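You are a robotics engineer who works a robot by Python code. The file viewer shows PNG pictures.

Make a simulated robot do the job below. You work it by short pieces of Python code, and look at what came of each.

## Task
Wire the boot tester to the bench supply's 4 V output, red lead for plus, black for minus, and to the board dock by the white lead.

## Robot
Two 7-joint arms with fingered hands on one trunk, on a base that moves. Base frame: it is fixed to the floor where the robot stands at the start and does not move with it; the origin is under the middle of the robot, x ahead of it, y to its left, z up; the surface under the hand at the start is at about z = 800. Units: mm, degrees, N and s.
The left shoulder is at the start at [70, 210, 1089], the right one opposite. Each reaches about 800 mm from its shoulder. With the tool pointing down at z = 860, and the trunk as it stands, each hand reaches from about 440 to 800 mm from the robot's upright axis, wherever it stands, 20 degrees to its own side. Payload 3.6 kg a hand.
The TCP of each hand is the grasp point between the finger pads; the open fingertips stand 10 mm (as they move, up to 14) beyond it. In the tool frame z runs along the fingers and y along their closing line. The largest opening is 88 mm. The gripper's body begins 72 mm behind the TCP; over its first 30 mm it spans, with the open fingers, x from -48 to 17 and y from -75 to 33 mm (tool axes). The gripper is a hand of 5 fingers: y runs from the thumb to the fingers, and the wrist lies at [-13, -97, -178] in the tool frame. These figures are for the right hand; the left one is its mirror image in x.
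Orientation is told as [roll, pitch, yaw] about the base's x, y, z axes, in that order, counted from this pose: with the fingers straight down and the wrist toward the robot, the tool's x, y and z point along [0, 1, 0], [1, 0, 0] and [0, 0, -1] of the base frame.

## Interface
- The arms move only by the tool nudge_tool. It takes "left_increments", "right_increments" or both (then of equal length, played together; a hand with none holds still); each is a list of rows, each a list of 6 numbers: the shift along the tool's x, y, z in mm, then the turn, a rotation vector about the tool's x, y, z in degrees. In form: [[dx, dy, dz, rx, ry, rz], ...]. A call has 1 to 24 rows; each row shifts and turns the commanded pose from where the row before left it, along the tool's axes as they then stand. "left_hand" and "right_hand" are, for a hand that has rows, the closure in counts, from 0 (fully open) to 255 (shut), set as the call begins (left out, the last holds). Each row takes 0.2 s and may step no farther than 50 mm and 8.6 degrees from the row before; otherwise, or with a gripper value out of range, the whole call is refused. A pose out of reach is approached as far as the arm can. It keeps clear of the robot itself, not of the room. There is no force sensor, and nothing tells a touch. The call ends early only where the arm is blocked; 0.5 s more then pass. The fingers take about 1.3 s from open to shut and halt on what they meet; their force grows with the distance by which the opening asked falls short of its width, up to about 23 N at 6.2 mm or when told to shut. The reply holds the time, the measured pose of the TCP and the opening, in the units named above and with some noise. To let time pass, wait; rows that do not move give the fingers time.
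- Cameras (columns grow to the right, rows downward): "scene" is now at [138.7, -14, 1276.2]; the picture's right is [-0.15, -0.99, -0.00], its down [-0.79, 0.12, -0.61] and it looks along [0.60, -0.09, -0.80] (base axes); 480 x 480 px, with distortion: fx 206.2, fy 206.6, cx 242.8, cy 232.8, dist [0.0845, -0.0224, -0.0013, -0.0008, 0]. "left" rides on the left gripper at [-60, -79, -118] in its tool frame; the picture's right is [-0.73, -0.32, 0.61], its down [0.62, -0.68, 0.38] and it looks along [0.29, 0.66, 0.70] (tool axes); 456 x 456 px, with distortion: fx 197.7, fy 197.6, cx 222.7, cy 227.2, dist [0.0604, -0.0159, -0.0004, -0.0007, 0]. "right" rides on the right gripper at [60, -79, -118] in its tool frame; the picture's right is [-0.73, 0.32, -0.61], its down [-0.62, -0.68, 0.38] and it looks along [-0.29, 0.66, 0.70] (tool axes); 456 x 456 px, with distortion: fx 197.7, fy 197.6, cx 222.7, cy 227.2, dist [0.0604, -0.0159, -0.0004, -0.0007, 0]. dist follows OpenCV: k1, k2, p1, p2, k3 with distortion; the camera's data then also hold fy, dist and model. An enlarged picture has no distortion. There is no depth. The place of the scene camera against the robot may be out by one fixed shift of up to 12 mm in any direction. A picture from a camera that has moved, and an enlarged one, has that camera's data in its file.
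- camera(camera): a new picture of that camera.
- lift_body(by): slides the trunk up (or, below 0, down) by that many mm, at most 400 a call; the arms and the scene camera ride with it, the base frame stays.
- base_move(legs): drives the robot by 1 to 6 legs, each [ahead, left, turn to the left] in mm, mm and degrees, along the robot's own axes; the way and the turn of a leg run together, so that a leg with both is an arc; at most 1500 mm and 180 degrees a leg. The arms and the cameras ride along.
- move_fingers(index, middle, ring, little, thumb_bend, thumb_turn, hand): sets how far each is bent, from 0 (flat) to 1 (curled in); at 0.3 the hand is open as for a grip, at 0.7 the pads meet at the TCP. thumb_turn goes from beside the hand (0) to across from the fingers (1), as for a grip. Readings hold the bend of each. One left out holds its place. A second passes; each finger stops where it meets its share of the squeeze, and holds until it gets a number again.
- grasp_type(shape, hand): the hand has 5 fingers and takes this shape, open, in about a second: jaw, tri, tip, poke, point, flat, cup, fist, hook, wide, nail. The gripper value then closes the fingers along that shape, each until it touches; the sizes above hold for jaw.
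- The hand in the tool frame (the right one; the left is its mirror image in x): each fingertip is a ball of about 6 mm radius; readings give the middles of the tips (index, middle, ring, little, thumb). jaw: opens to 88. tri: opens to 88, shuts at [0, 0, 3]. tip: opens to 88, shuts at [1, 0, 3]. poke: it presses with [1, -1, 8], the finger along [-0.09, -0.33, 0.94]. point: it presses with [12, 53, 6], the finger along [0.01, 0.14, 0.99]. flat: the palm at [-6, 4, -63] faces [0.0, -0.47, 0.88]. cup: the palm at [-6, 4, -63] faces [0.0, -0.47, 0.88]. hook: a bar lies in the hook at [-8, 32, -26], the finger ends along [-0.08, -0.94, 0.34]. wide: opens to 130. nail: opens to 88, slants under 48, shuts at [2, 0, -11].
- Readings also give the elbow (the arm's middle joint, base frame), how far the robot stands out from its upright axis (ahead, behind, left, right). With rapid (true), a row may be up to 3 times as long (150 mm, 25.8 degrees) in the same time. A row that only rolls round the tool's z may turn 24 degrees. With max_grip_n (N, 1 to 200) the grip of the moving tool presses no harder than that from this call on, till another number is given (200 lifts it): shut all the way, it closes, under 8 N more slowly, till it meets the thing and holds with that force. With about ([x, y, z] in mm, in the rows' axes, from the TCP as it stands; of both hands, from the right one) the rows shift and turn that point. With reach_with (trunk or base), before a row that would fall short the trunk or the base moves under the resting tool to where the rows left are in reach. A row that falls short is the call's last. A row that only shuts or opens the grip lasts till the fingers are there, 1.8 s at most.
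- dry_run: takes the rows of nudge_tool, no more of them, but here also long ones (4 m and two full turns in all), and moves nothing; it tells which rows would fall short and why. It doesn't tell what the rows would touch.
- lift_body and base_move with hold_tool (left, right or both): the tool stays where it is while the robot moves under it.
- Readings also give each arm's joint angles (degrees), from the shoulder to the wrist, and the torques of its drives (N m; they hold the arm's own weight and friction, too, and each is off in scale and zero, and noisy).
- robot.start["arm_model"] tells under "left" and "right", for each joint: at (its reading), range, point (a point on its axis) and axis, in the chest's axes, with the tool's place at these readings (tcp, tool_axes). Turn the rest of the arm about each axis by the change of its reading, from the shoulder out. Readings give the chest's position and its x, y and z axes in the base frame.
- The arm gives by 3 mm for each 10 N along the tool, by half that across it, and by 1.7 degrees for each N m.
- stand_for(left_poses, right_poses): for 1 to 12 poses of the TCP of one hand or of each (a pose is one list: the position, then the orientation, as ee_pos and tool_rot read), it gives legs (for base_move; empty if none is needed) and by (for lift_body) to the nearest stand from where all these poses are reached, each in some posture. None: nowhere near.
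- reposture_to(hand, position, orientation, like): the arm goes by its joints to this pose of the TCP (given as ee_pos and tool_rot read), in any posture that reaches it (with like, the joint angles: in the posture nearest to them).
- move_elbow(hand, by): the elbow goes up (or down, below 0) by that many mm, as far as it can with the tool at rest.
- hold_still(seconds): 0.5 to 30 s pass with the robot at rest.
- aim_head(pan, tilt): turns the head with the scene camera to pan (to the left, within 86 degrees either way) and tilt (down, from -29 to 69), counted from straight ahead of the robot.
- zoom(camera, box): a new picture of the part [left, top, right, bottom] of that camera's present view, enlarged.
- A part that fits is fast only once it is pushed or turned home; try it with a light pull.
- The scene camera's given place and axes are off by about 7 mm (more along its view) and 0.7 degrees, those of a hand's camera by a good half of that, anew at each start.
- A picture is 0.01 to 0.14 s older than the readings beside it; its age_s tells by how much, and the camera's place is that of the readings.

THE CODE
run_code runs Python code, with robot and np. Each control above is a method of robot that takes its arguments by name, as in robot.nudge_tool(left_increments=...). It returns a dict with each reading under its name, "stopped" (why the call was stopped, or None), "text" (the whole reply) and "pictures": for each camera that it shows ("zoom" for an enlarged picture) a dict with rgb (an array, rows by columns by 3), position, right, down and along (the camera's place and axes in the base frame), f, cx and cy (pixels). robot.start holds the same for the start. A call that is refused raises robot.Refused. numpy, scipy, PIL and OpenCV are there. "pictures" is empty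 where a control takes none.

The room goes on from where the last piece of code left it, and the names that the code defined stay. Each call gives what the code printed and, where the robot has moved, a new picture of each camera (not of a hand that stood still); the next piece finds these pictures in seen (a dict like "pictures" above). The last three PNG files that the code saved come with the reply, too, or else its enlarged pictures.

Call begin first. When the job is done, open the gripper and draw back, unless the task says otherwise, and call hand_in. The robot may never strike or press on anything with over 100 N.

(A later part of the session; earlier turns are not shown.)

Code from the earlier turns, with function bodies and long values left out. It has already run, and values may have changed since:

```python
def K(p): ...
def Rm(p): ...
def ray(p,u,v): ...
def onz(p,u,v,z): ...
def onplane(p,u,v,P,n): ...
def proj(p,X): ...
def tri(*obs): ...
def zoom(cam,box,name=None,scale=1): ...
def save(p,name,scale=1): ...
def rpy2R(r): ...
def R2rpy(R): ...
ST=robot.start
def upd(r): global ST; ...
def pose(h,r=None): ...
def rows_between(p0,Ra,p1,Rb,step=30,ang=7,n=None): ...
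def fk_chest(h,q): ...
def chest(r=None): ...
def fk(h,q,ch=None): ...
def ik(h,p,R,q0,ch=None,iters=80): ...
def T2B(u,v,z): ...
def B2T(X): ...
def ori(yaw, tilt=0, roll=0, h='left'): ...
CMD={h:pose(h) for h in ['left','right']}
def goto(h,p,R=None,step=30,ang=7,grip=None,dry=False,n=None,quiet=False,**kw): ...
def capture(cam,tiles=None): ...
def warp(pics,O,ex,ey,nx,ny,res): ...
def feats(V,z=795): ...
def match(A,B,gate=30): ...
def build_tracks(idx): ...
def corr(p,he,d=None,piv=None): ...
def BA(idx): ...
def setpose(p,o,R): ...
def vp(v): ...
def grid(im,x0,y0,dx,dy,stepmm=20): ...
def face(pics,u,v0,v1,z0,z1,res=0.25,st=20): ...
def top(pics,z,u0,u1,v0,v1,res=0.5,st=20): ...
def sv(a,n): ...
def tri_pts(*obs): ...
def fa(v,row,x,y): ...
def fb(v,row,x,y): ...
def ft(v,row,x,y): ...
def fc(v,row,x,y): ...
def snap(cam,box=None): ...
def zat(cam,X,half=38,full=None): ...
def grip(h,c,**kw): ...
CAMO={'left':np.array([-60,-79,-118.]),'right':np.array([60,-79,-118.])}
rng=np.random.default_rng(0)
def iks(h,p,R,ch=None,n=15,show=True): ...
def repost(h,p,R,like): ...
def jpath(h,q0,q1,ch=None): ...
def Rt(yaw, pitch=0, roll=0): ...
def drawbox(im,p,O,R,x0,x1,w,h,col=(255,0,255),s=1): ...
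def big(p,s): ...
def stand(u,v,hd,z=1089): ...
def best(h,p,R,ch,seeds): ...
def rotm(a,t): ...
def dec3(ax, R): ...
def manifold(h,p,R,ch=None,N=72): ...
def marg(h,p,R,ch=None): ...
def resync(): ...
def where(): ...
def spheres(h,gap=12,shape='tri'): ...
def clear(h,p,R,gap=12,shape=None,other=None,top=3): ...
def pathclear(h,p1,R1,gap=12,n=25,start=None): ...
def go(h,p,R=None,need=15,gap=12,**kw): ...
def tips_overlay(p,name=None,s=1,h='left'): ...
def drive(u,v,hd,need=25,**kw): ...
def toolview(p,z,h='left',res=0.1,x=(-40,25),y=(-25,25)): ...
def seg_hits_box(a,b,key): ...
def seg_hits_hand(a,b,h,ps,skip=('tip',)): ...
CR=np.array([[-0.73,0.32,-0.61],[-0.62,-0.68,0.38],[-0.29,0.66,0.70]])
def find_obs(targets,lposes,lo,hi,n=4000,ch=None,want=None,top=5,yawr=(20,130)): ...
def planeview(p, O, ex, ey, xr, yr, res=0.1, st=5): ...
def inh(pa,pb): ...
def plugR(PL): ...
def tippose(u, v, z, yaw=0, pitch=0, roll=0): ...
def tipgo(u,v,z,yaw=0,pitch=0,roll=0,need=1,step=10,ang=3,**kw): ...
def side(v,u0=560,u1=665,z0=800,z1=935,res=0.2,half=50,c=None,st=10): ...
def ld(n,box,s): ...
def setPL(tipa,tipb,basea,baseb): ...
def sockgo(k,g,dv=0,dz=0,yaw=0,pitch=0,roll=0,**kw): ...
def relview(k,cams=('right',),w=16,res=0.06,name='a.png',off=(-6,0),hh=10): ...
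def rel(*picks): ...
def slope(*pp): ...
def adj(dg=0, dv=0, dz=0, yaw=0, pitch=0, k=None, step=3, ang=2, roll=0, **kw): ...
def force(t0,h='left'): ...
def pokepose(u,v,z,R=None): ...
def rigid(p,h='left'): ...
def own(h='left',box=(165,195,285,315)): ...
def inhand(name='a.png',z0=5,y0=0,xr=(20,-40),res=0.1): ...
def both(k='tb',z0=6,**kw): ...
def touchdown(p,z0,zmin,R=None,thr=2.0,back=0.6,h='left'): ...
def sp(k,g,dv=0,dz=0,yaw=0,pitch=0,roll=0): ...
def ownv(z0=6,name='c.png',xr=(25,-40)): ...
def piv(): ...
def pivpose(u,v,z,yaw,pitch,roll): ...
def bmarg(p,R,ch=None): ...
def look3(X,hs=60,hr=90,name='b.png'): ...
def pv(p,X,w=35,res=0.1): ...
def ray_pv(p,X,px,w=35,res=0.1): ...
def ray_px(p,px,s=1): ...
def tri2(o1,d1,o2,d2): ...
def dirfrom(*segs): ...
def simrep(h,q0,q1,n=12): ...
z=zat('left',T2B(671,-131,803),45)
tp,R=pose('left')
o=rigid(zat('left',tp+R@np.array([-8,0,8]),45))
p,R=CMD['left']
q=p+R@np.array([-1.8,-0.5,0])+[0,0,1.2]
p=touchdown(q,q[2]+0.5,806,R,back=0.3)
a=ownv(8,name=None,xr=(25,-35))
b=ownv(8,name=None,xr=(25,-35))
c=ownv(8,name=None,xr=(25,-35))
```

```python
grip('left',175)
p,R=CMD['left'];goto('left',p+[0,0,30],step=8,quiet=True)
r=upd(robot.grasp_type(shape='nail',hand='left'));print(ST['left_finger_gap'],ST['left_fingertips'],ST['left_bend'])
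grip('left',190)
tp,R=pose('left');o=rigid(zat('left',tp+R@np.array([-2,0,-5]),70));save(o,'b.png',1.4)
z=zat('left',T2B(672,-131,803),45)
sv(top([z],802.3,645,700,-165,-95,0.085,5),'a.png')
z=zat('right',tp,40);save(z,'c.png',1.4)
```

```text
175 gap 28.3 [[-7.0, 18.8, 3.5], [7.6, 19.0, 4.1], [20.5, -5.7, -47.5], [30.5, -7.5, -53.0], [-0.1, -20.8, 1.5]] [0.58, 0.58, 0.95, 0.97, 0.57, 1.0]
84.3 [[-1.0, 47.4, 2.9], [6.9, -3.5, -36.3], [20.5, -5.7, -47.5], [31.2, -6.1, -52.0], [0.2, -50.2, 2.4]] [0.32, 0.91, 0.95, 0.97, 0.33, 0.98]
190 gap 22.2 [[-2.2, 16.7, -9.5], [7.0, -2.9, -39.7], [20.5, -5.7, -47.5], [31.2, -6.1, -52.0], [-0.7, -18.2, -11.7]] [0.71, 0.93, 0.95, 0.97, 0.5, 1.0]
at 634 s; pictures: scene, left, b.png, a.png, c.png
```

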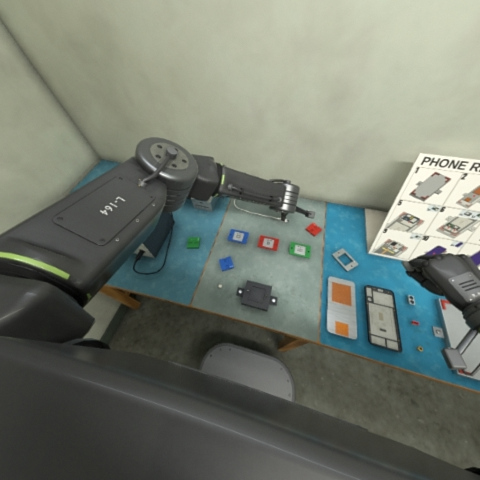

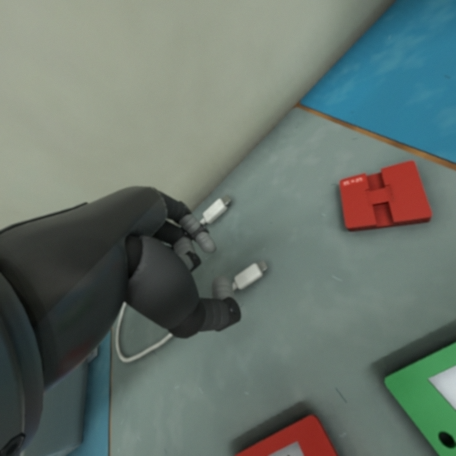

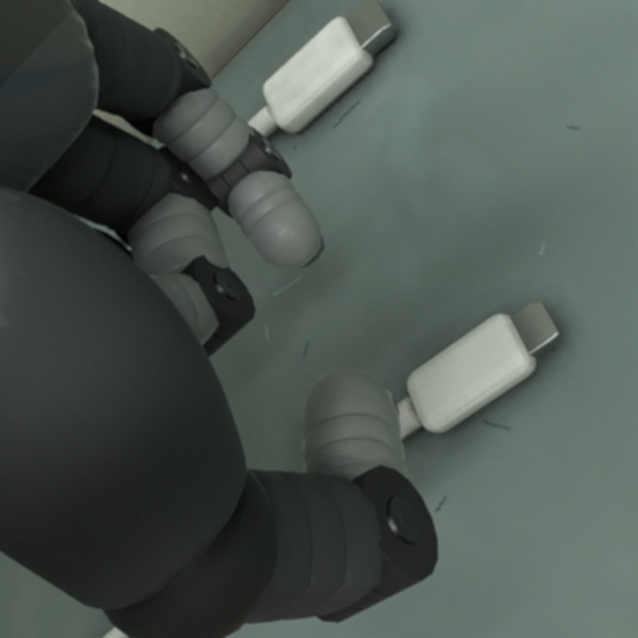

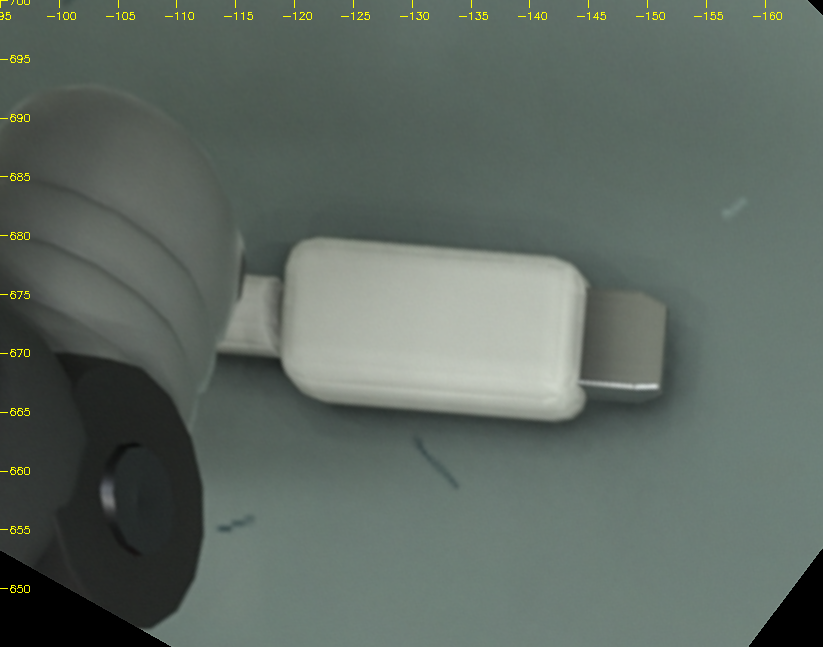

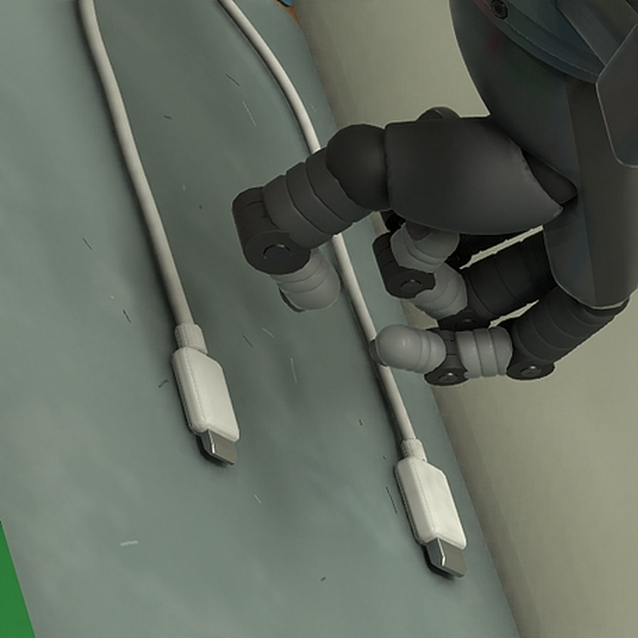

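```python
R=ori(-4);q=T2B(672.3,-131.3,0)-R@np.array([-1.5,-0.7,0])-T2B(1.3,-0.5,0);q[2]=806
goto('left',q,R,step=6)
tp,R=pose('left');zt=tp[2]-802.3;o=rigid(zat('left',tp+R@np.array([-6,0,zt]),45))
sv(planeview(o,tp+R[:,2]*zt,R[:,0],R[:,1],(25,-35),(22,-22),0.08,5),'c.png');print(zt)
z=zat('right',tp,38);save(z,'b.png',1.4)
```

```text
left at [ 672.6 -129.1  805.5] err [ 0.8  0.2 -0.5] ang [-0.1 -0.2  0.2] fk-cmd [0.5 0.5 0.7] gap 22.5 q [74.6, 4.0, -119.4, 59.7, 44.5, -43.4, 87.3] elb [ 427.2   83.9 1146.8]
3.2000000000000455
at 636 s; pictures: scene, left, c.png, b.png
```

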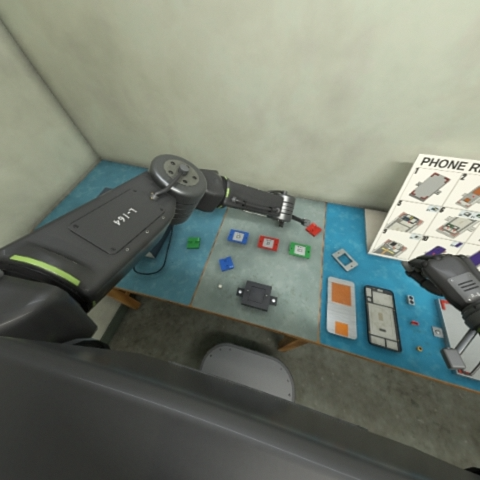

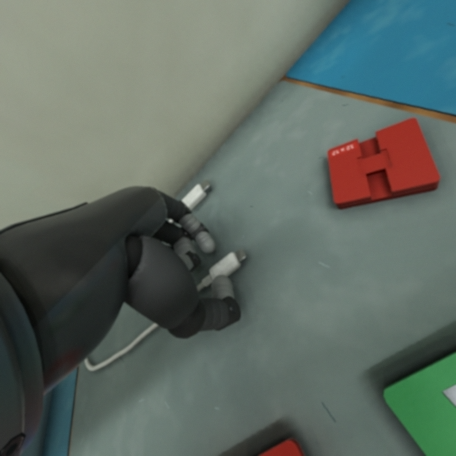

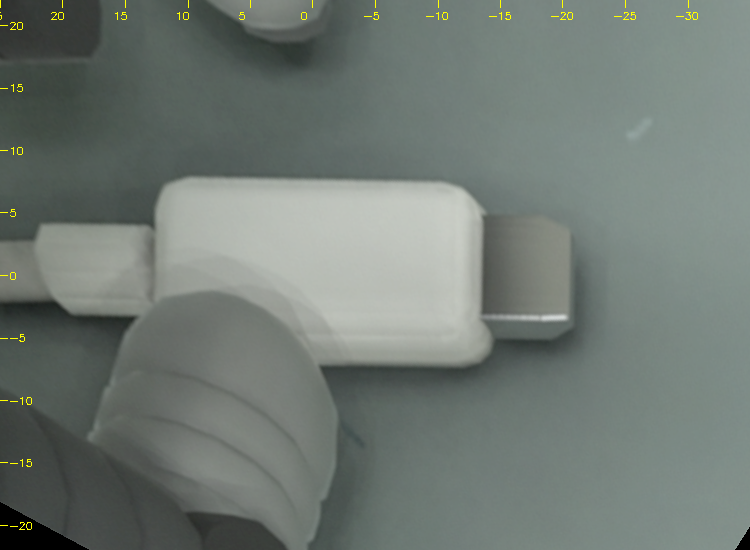

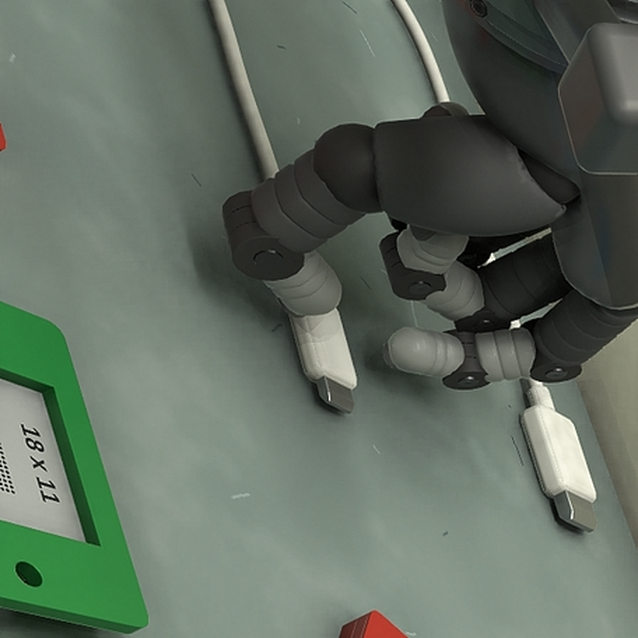

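```python
p,R=CMD['left'];q=p+R@np.array([0,0.8,0])
p=touchdown(q,801,790,R,thr=2.5,back=-0.2);print(ST['left_fingertips'])
r=upd(robot.nudge_tool(left_increments=[[0]*6],left_hand=255,max_grip_n=5));print(ST['left_finger_gap'],ST['left_fingertips'],ST['left_bend'])
tp,R=pose('left');o=rigid(zat('left',tp+R@np.array([-6,0,-6]),45));save(o,'c.png',1.4)
z=zat('right',tp,38);save(z,'b.png',1.4)
```

```text
800 [-1.1  0.9  0.8] 799.6
799 [-0.  -0.2 -0.2] 797.5
798 [ 0.2 -0.3 -0.2] 795.6
797 [-1.   0.5  0.6] 796.1
796 [ 0.3 -0.7 -1.8] 795.1
795 [ 0.1 -0.7 -2.3] 794.9
794 [-2.6 -0.1 -2.4] 794.8
793 [-2.5 -0.6 -5.9] 794.8
left at [ 675.7 -130.4  795. ] err [ 3.1 -1.   0.4] ang [-0.2 -0.4  0.3] fk-cmd [ 1.1 -0.1  2.7] gap 22.4 q [71.9, 3.3, -117.4, 56.3, 43.0, -42.6, 85.6] elb [ 424.9   81.  1131.5]
[[-1.5, 17.2, -10.8], [7.0, -2.9, -39.7], [20.5, -5.7, -47.5], [31.2, -6.1, -52.0], [-1.1, -16.9, -12.5]]
12.7 [[-2.7, 8.9, -12.0], [7.0, -2.3, -41.7], [20.5, -6.1, -47.7], [29.9, -6.1, -54.7], [-2.4, -12.8, -12.6]] [0.74, 0.94, 0.96, 0.98, 0.5, 1.0]
at 643 s; pictures: scene, left, c.png, b.png
```

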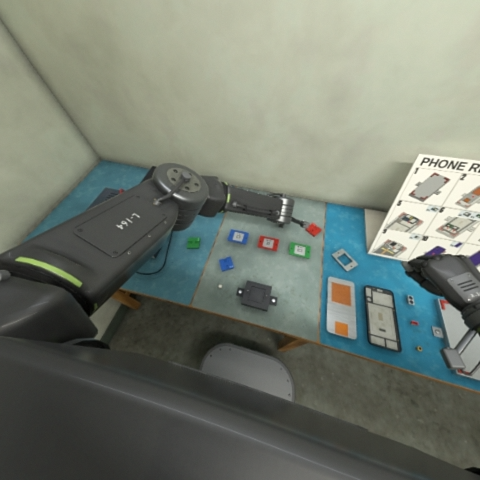

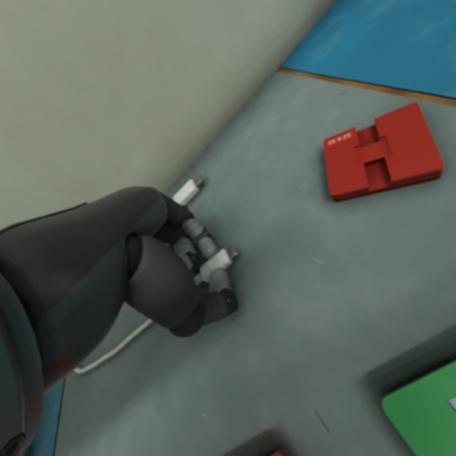

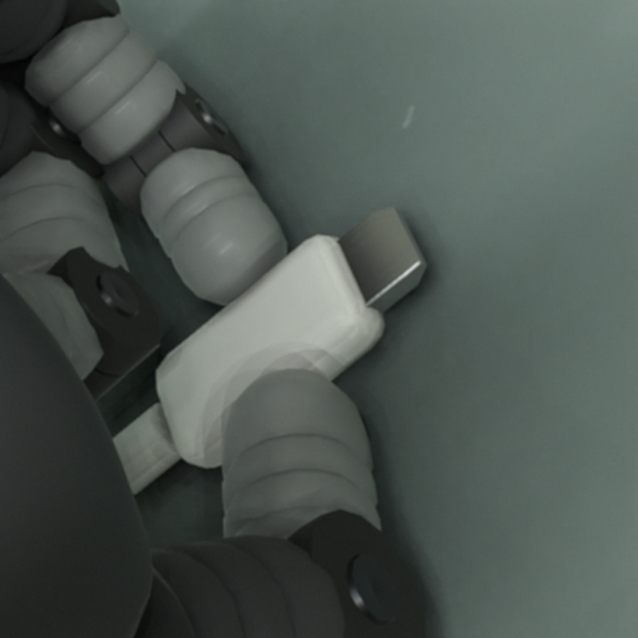

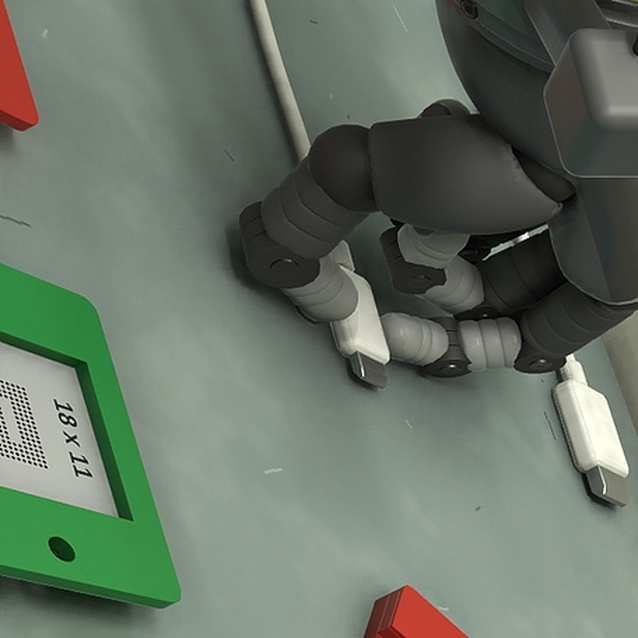

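```python
p,R=CMD['left'];goto('left',p+[0,0,16],step=8);print(ST['left_fingertips'])
tp,R=pose('left');o=rigid(zat('left',tp+R@np.array([-6,0,-6]),45));save(o,'c.png',1.4)
z=zat('right',tp,38);save(z,'b.png',1.4)
```

```text
left at [ 674.1 -129.9  810.4] err [ 1.5 -0.5 -0.2] ang [-0.2 -0.2  0.2] fk-cmd [ 1.2 -0.2  1.9] gap 9.4 q [73.8, 4.8, -116.5, 60.0, 43.4, -44.7, 85.4] elb [ 424.7   89.3 1142.6]
[[-2.9, 8.6, -10.6], [6.9, -2.9, -48.2], [21.0, -5.8, -52.9], [31.0, -4.9, -57.8], [-2.4, -11.6, -12.0]]
at 644 s; pictures: scene, left, c.png, b.png
```

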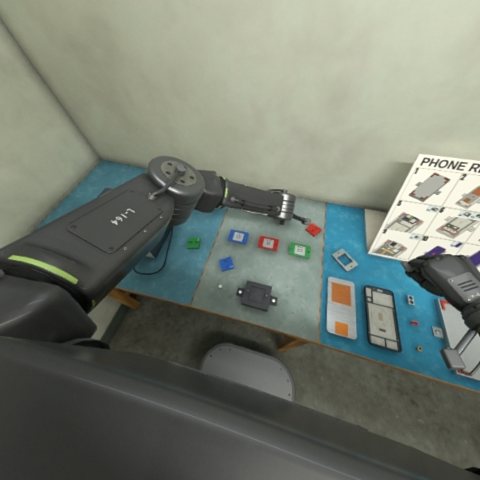

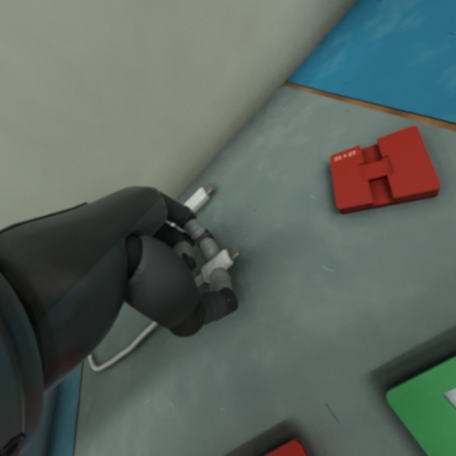

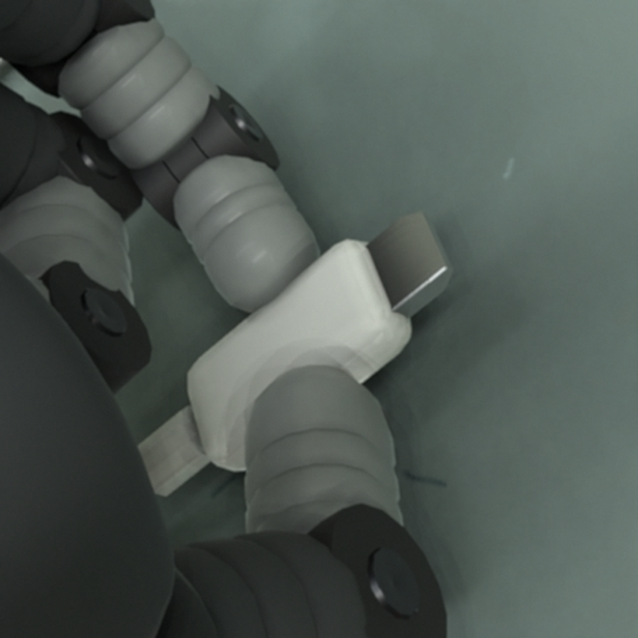

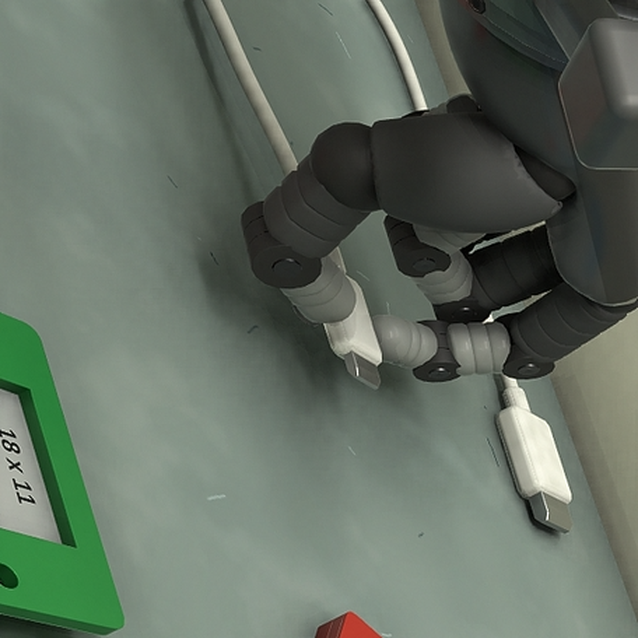

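```python
r=upd(robot.nudge_tool(left_increments=[[0]*6]*3,left_hand=255,max_grip_n=10));print(ST['left_finger_gap'],ST['left_fingertips'],ST['left_bend'])
tp,R=pose('left');o=rigid(zat('left',tp+R@np.array([-6,0,-6]),38));save(o,'c.png',2)
z=zat('right',tp+R@np.array([-6,0,-6]),38);save(z,'b.png',2);print(R.T@(z['position']-tp),z['f'],o['f'])
```

```text
7.9 [[-3.4, 9.7, -10.3], [7.5, -1.6, -49.5], [20.2, -3.6, -53.6], [31.2, -4.3, -58.4], [-2.4, -12.4, -10.5]] [0.74, 1.0, 1.0, 1.0, 0.5, 1.0]
[-291.3 -337.7 -226.9] 1207.7 1188.8
at 644 s; pictures: scene, c.png, b.png
```

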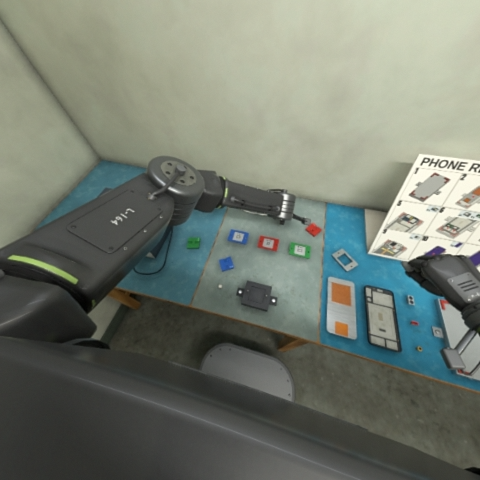

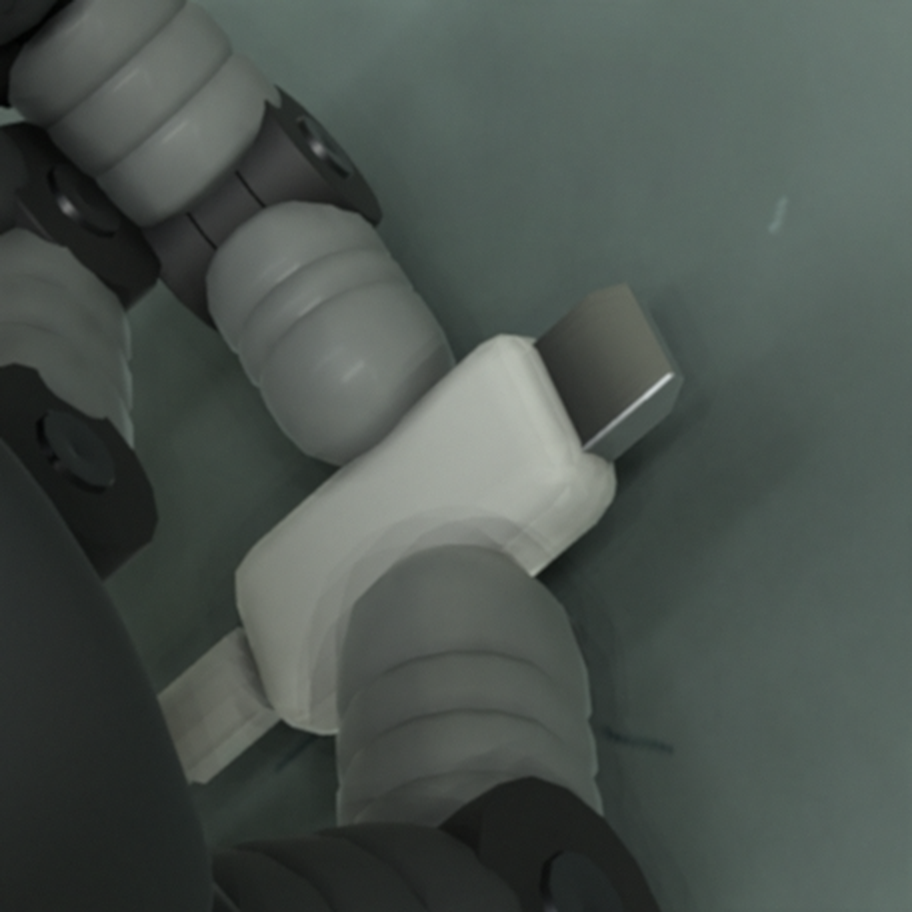

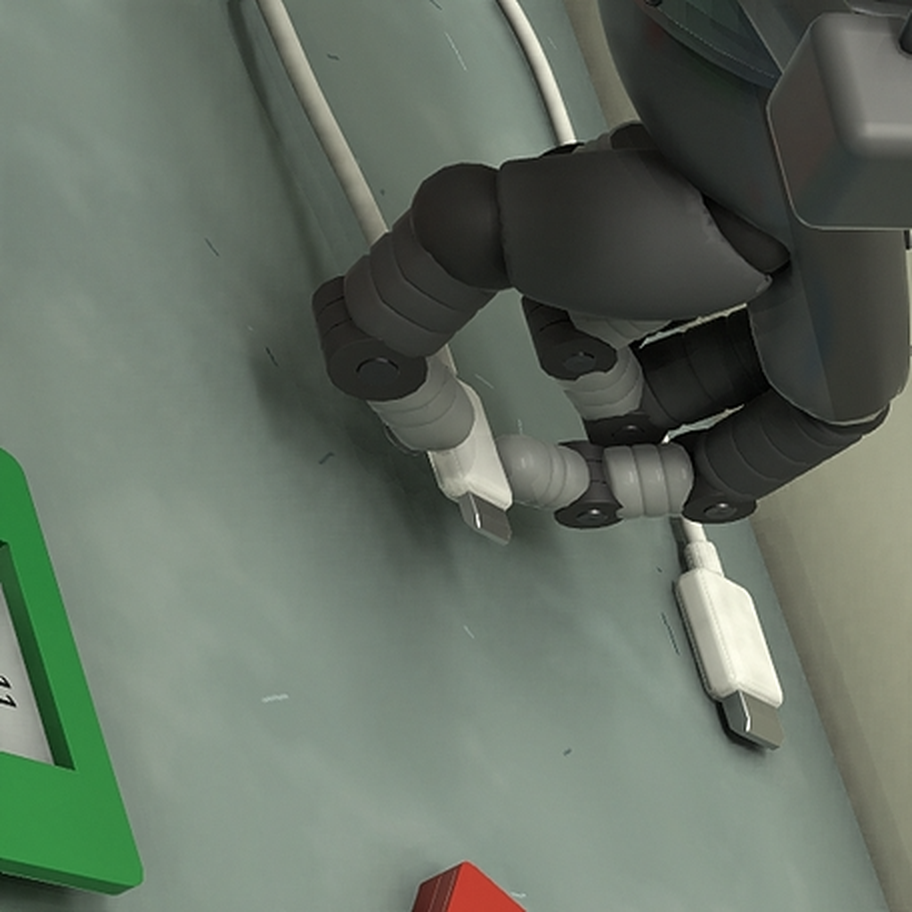

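```python
def ownz(name=None,s=1.0):
    from PIL import Image
    tp,R=pose('left');o=rigid(zat('left',tp+R@np.array([-6,0,-6]),38))
    im=o['rgb']
    if name:save(o,name,s)
    return im
p,R=CMD['left'];goto('left',T2B(670,-122,850),ori(0),step=8,quiet=True);ims=[ownz()]
r=upd(robot.lift_body(by=float(1342-ST['chest position'][2])));resync();ims.append(ownz())
print(B2T(pose('left')[0]),ST['left_finger_gap'])
sv(np.hstack(ims),'c.png')
z=zat('scene',T2B(660,0,860),75);save(z,'b.png',1.8)
z=zat('right',T2B(680,-60,860),75);save(z,'a.png',1.5)
```

```text
[ 671.8 -122.1  949.8] 7.5
at 648 s; pictures: scene, right, left, c.png, b.png, a.png
```

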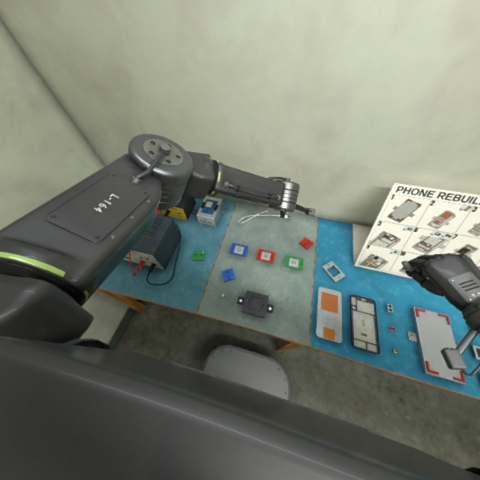

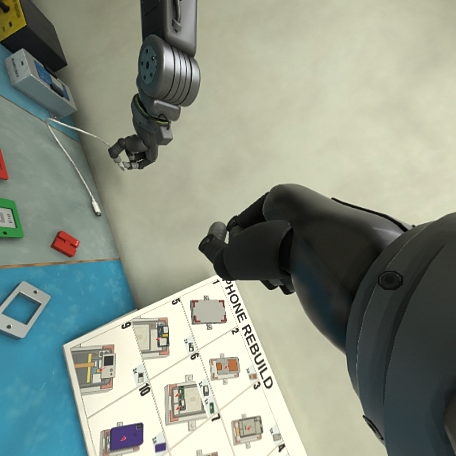

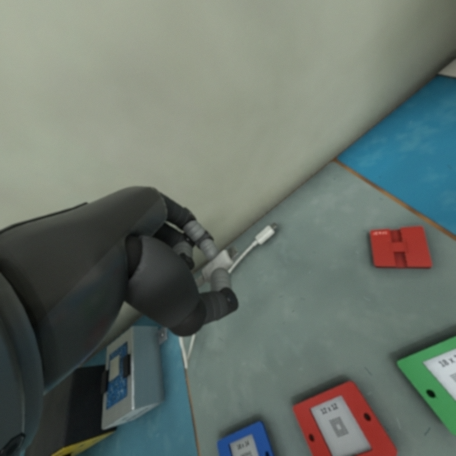

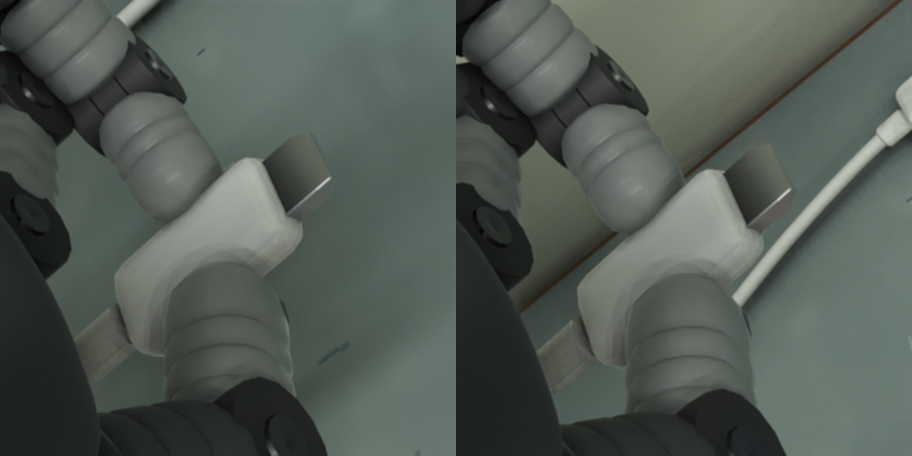

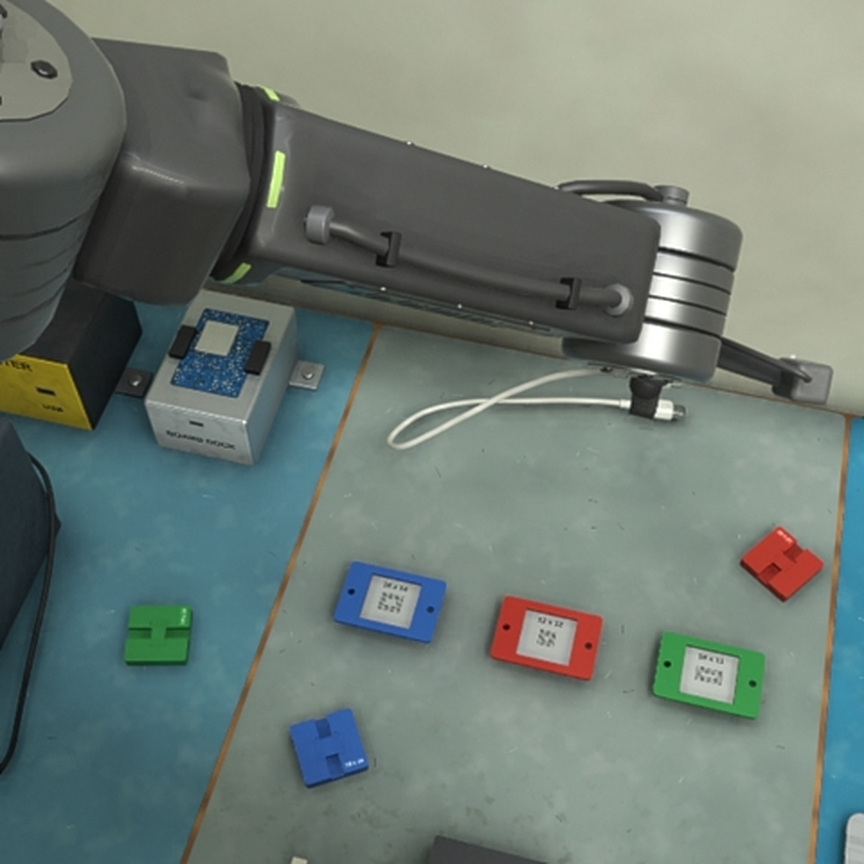

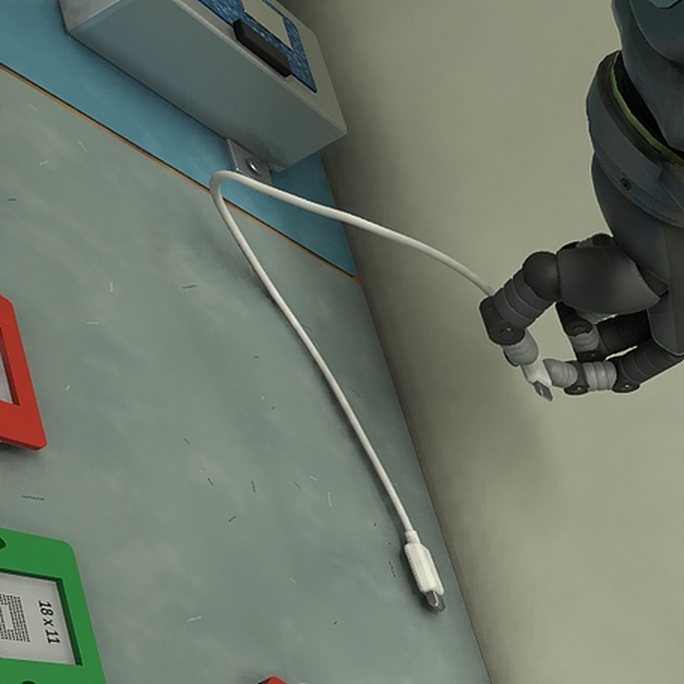

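```python
go('left',T2B(620,-30,950),ori(35),need=20,step=12,ang=4);ims=[ownz()]
z1=zat('right',T2B(660,0,860),85)
go('left',T2B(590,70,945),ori(65),need=20,step=12,ang=4);ims.append(ownz())
z2=zat('right',T2B(650,20,860),85)
sv(np.hstack(ims),'c.png');sv(np.hstack([z1['rgb'],z2['rgb']]),'a.png')
z=zat('scene',T2B(630,30,860),75);save(z,'b.png',1.8)
```

```text
left at [620.6 -30.6 949.7] err [ 0.6 -0.6 -0.3] ang [-0.2 -0.3 -0.1] fk-cmd [-0.3  0.1  2.4] gap 7.8 q [80.7, 17.5, -116.8, 85.8, 45.7, -76.1, 122.2] elb [ 431.6  158.9 1276.6]
left at [589.1  68.6 945.4] err [-0.9 -1.4  0.4] ang [-0.3 -0.1  0.1] fk-cmd [-1.5  1.1  2.1] gap 7.8 q [88.6, 22.0, -130.0, 89.3, 62.3, -77.9, 145.9] elb [ 425.3  182.8 1312.8]
at 652 s; pictures: scene, left, c.png, a.png, b.png
```

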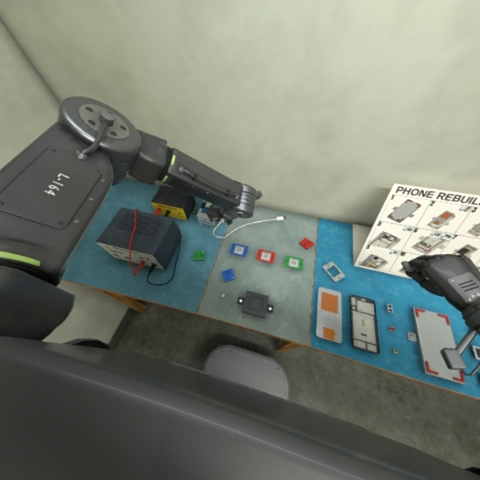

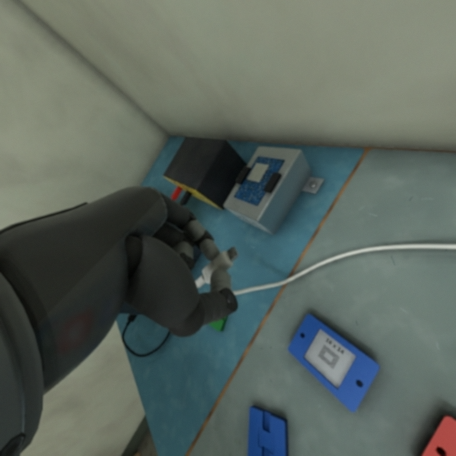

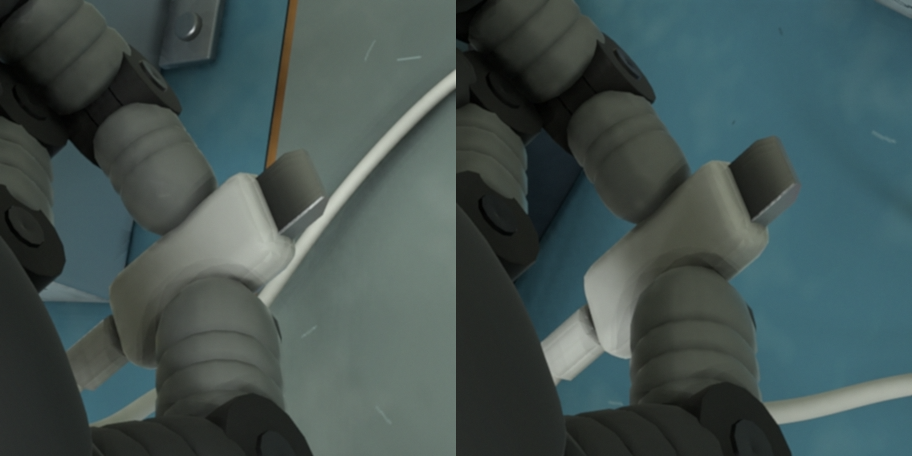

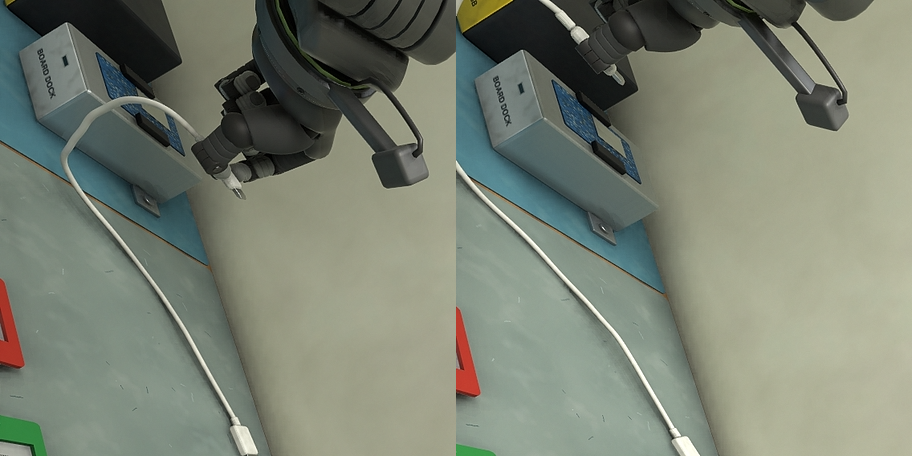

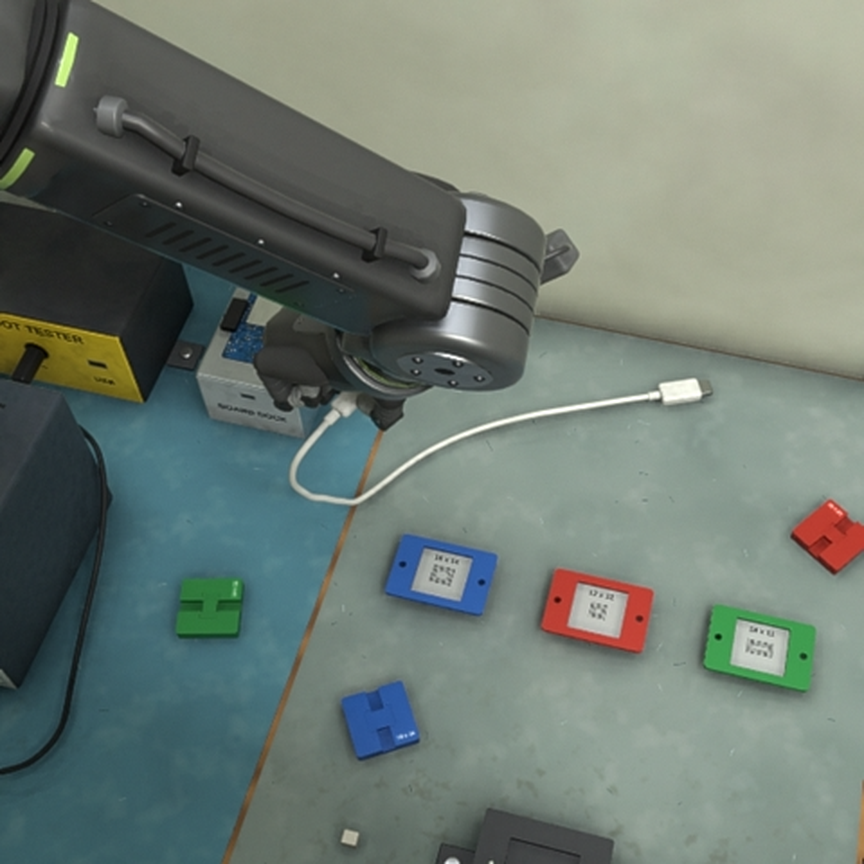

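```python
for rl in (0,-10,-20,10):print(rl,marg('left',T2B(625,171,835),ori(90,0,rl)),bmarg(T2B(625,171,835),ori(90,0,rl)))
go('left',T2B(590,150,890),ori(82,0,-8),need=15,step=10,ang=4)
lp=[(T2B(625,171,835),ori(90,0,0)),(T2B(625,171,835),ori(90,0,15)),CMD['left']]
O=find_obs([T2B(641,171.6,841.6),T2B(610,171.6,841.6)],lp,(560,-90,870),(600,-10,915),n=6000,want=lambda c:-abs(c[0]-585)*0.1-abs(c[2]-885)*0.15,yawr=(20,130))
ownz('c.png',1.5)
z=zat('scene',T2B(630,30,860),75);save(z,'b.png',1.8)
```

```text
0 13 (13, [69.0, 13.0, -133.0, 41.0, 79.0, -67.0, 137.0])
-10 18 (18, [69.0, 21.0, -124.0, 47.0, 78.0, -62.0, 133.0])
-20 23 (23, [68.0, 26.0, -118.0, 48.0, 82.0, -57.0, 125.0])
10 10 (7, [64.0, 6.0, -135.0, 30.0, 76.0, -73.0, 137.0])
left at [590.4 151.9 889.3] err [ 0.4  1.9 -0.7] ang [-0.2 -0.3 -0.1] fk-cmd [-0.2  3.5 -1.2] gap 8.2 q [80.7, 30.3, -128.3, 76.8, 68.0, -67.8, 144.3] elb [ 403.7  223.9 1280.3]
at 655 s; pictures: scene, left, c.png, b.png
```

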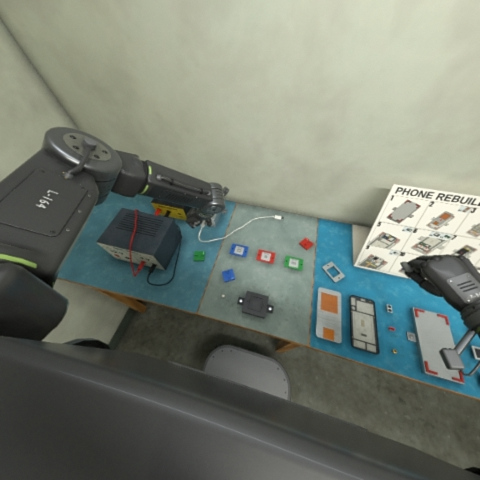

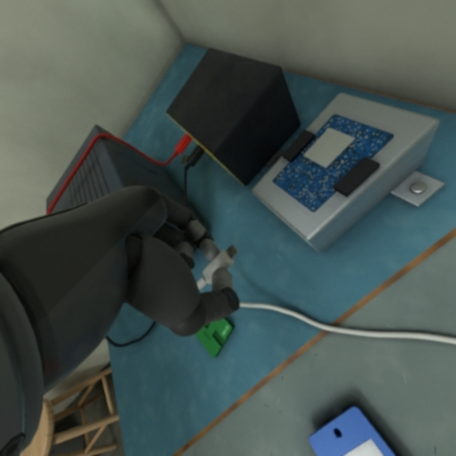

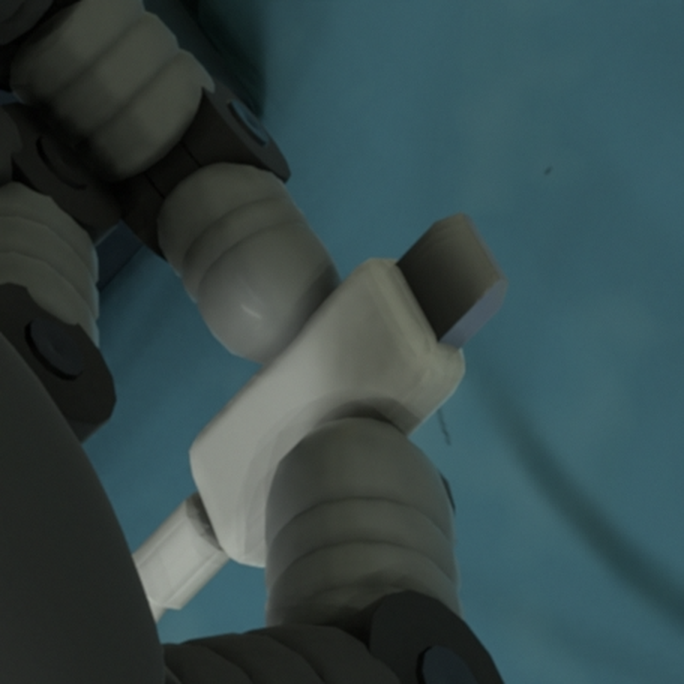

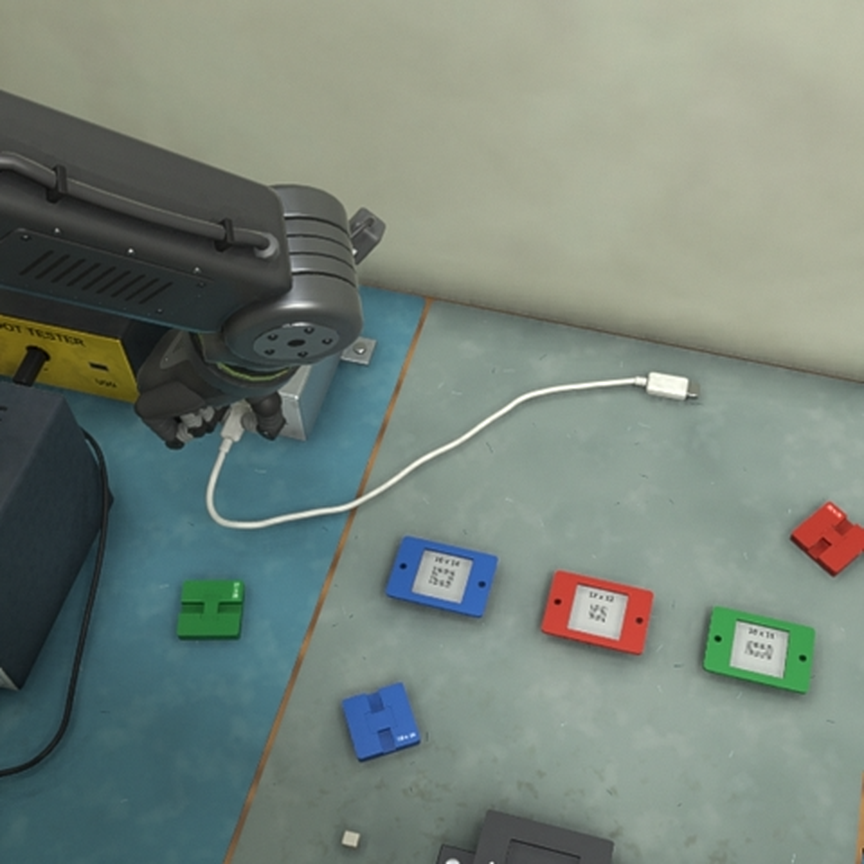

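```python
for c_,rpy in [((565,-60,895),[-30.9,-33.2,48]),((565,-60,895),[-35,-33.2,55]),((575,-50,890),[-35,-35,60]),((575,-50,890),[-25,-40,60])]:
    Ro=rpy2R(rpy);co=T2B(*c_);po=co-Ro@CAMO['right']
    print(B2T(po),marg('right',po,Ro),[clear('right',po,Ro,other=l)[:2] for l in lp[1:]],[np.round((lambda d:d[:2]/d[2])(CR@(Ro.T@(X-co))),2).tolist() for X in (T2B(647,171.6,841.6),T2B(600,171,841),T2B(610,150,890))])
```

```text
[703.7   5.4 879.3] -99 [[(0.6, 'other wrist', 'palm'), (64.8, 'wall', 'f')], [(64.8, 'wall', 'f'), (72.0, 'table', 'cam')]] [[-0.51, -0.56], [-0.7, -0.84], [-0.37, -0.85]]
[698.5  16.5 886.2] -99 [[(-10.9, 'other wrist', 'palm'), (71.5, 'table', 'cam')], [(68.4, 'other cam', 'palm'), (71.5, 'table', 'cam')]] [[-0.47, -0.47], [-0.62, -0.73], [-0.32, -0.72]]
[701.4  38.1 884.3] -99 [[(-15.0, 'other cam', 'f'), (66.1, 'table', 'cam')], [(61.4, 'other cam', 'palm'), (66.1, 'table', 'cam')]] [[-0.45, -0.39], [-0.61, -0.64], [-0.3, -0.65]]
[690.1  51.8 878.3] -99 [[(-14.1, 'other cam', 'f'), (66.2, 'table', 'cam')], [(62.8, 'other cam', 'palm'), (66.2, 'table', 'cam')]] [[-0.43, -0.22], [-0.59, -0.42], [-0.32, -0.48]]
at 655 s; pictures: none, as the robot has not moved
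```

```python
def scan_obs(T,lps,lo,hi,ch=None,n=1500,score=None,top=5,mc=30):
    out=[]
    for i in range(n):
        c=rng.uniform(lo,hi);rpy=[rng.uniform(-55,-10),rng.uniform(-50,-10),rng.uniform(25,80)];Ro=rpy2R(rpy);co=T2B(*c);po=co-Ro@CAMO['right']
        ok=True
        for X in T:
            d=CR@(Ro.T@(X-co));x,y=d[:2]/d[2]
            if d[2]<0 or not(-0.85<x and -0.85<y<0.8 and (x<-0.28 or (y<-0.4 and x<0.7))):ok=False
        if not ok:continue
        cl=min(clear('right',po,Ro,other=l)[0][0] for l in lps)
        if cl<mc:continue
        m=marg('right',po,Ro,ch)
        if m<8:continue
        out.append((min(m,20)*0.5+score(c),po,Ro,c,m,cl,rpy))
    out.sort(key=lambda a:-a[0])
    for o in out[:top]:print('%.1f'%o[0],'tcp',B2T(o[1]),'rpy',np.round(o[6]),'cam',np.round(o[3]),o[4],o[5])
    return out[:top]
T=[T2B(647,171.6,841.6),T2B(605,171,841)]
lps=[(T2B(630,171,835),ori(90,0,5)),(T2B(630,171,835),ori(90,0,-10)),CMD['left']]
def sc(c):
    d=np.array([647,171.6,841.6])-c;return -np.linalg.norm(d)*0.1-abs(np.degrees(np.arctan2(d[0],d[1]))-19)*0.8-abs(np.degrees(np.arctan2(-d[2],d[1]))-12)*0.6
for zc in (1342,1280):
    print(zc);O=scan_obs(T,lps,(520,-130,875),(600,-20,935),stand(61.5,-118.5,0,zc),n=2500,score=sc);print([marg('left',*l,stand(61.5,-118.5,0,zc)) for l in lps])
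    if zc==1342:O1=O
```

```text
1342
-21.3 tcp [676.8 -19.8 880.1] rpy [-34. -26.  55.] cam [544. -96. 902.] 21 34.2
-21.7 tcp [675.6 -33.4 927.2] rpy [-53. -40.  68.] cam [ 549. -114.  894.] 26 38.1
-21.9 tcp [675.4 -31.5 871.1] rpy [-35. -25.  57.] cam [ 545. -110.  895.] 21 48.2
-22.3 tcp [671.7 -24.2 929.7] rpy [-48. -47.  69.] cam [ 548. -110.  895.] 18 31.0
-22.5 tcp [683.6 -20.3 867.1] rpy [-35. -17.  56.] cam [553. -93. 904.] 15 37.4
[11, 20, 14]
1280
-18.6 tcp [702.8   4.7 867. ] rpy [-22. -29.  40.] cam [565. -52. 906.] 19 32.7
-18.6 tcp [689.7   4.5 877.9] rpy [-22. -43.  42.] cam [552. -64. 889.] 22 31.3
-18.7 tcp [697.   -0.5 855.6] rpy [-36. -17.  58.] cam [568. -77. 891.] 19 37.9
-18.9 tcp [682.6  -2.4 896.7] rpy [-24. -48.  53.] cam [556. -90. 893.] 24 31.6
-19.0 tcp [698.6   6.8 872.3] rpy [-15. -33.  38.] cam [565. -59. 912.] 20 33.6
[7, 15, 10]
at 655 s; pictures: none, as the robot has not moved
```

```python
OD=(O1[0][1],O1[0][2])
go('right',T2B(620,-120,1000),OD[1],need=30,gap=30,step=35,ang=6)
go('right',OD[0],OD[1],need=25,gap=30,step=20,ang=6)
tp,R=pose('left');X=tp+R@np.array([-6,0,-6])
a=zat('right',X,38);c=rigid(zat('left',X,38));save(a,'a.png',2);save(c,'c.png',2)
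```

```text
right at [ 618.9 -121.  1001.2] err [-1.1 -1.   1.2] ang [-0.2  0.2 -0.1] fk-cmd [-2.9  1.1  3.4] gap 0.1 q [63.3, 36.0, -99.4, 95.6, -33.9, -14.8, 71.2] elb [ 365.4 -485.5 1214.6]
right at [677.6 -17.8 881. ] err [0.8 2.  0.9] ang [-0.  -0.1  0.1] fk-cmd [-0.8  2.9  2.7] gap 0.1 q [37.3, -4.3, -49.4, 36.5, -53.8, 17.0, 42.1] elb [ 331.2 -288.6 1109.7]
at 660 s; pictures: scene, right, a.png, c.png
```

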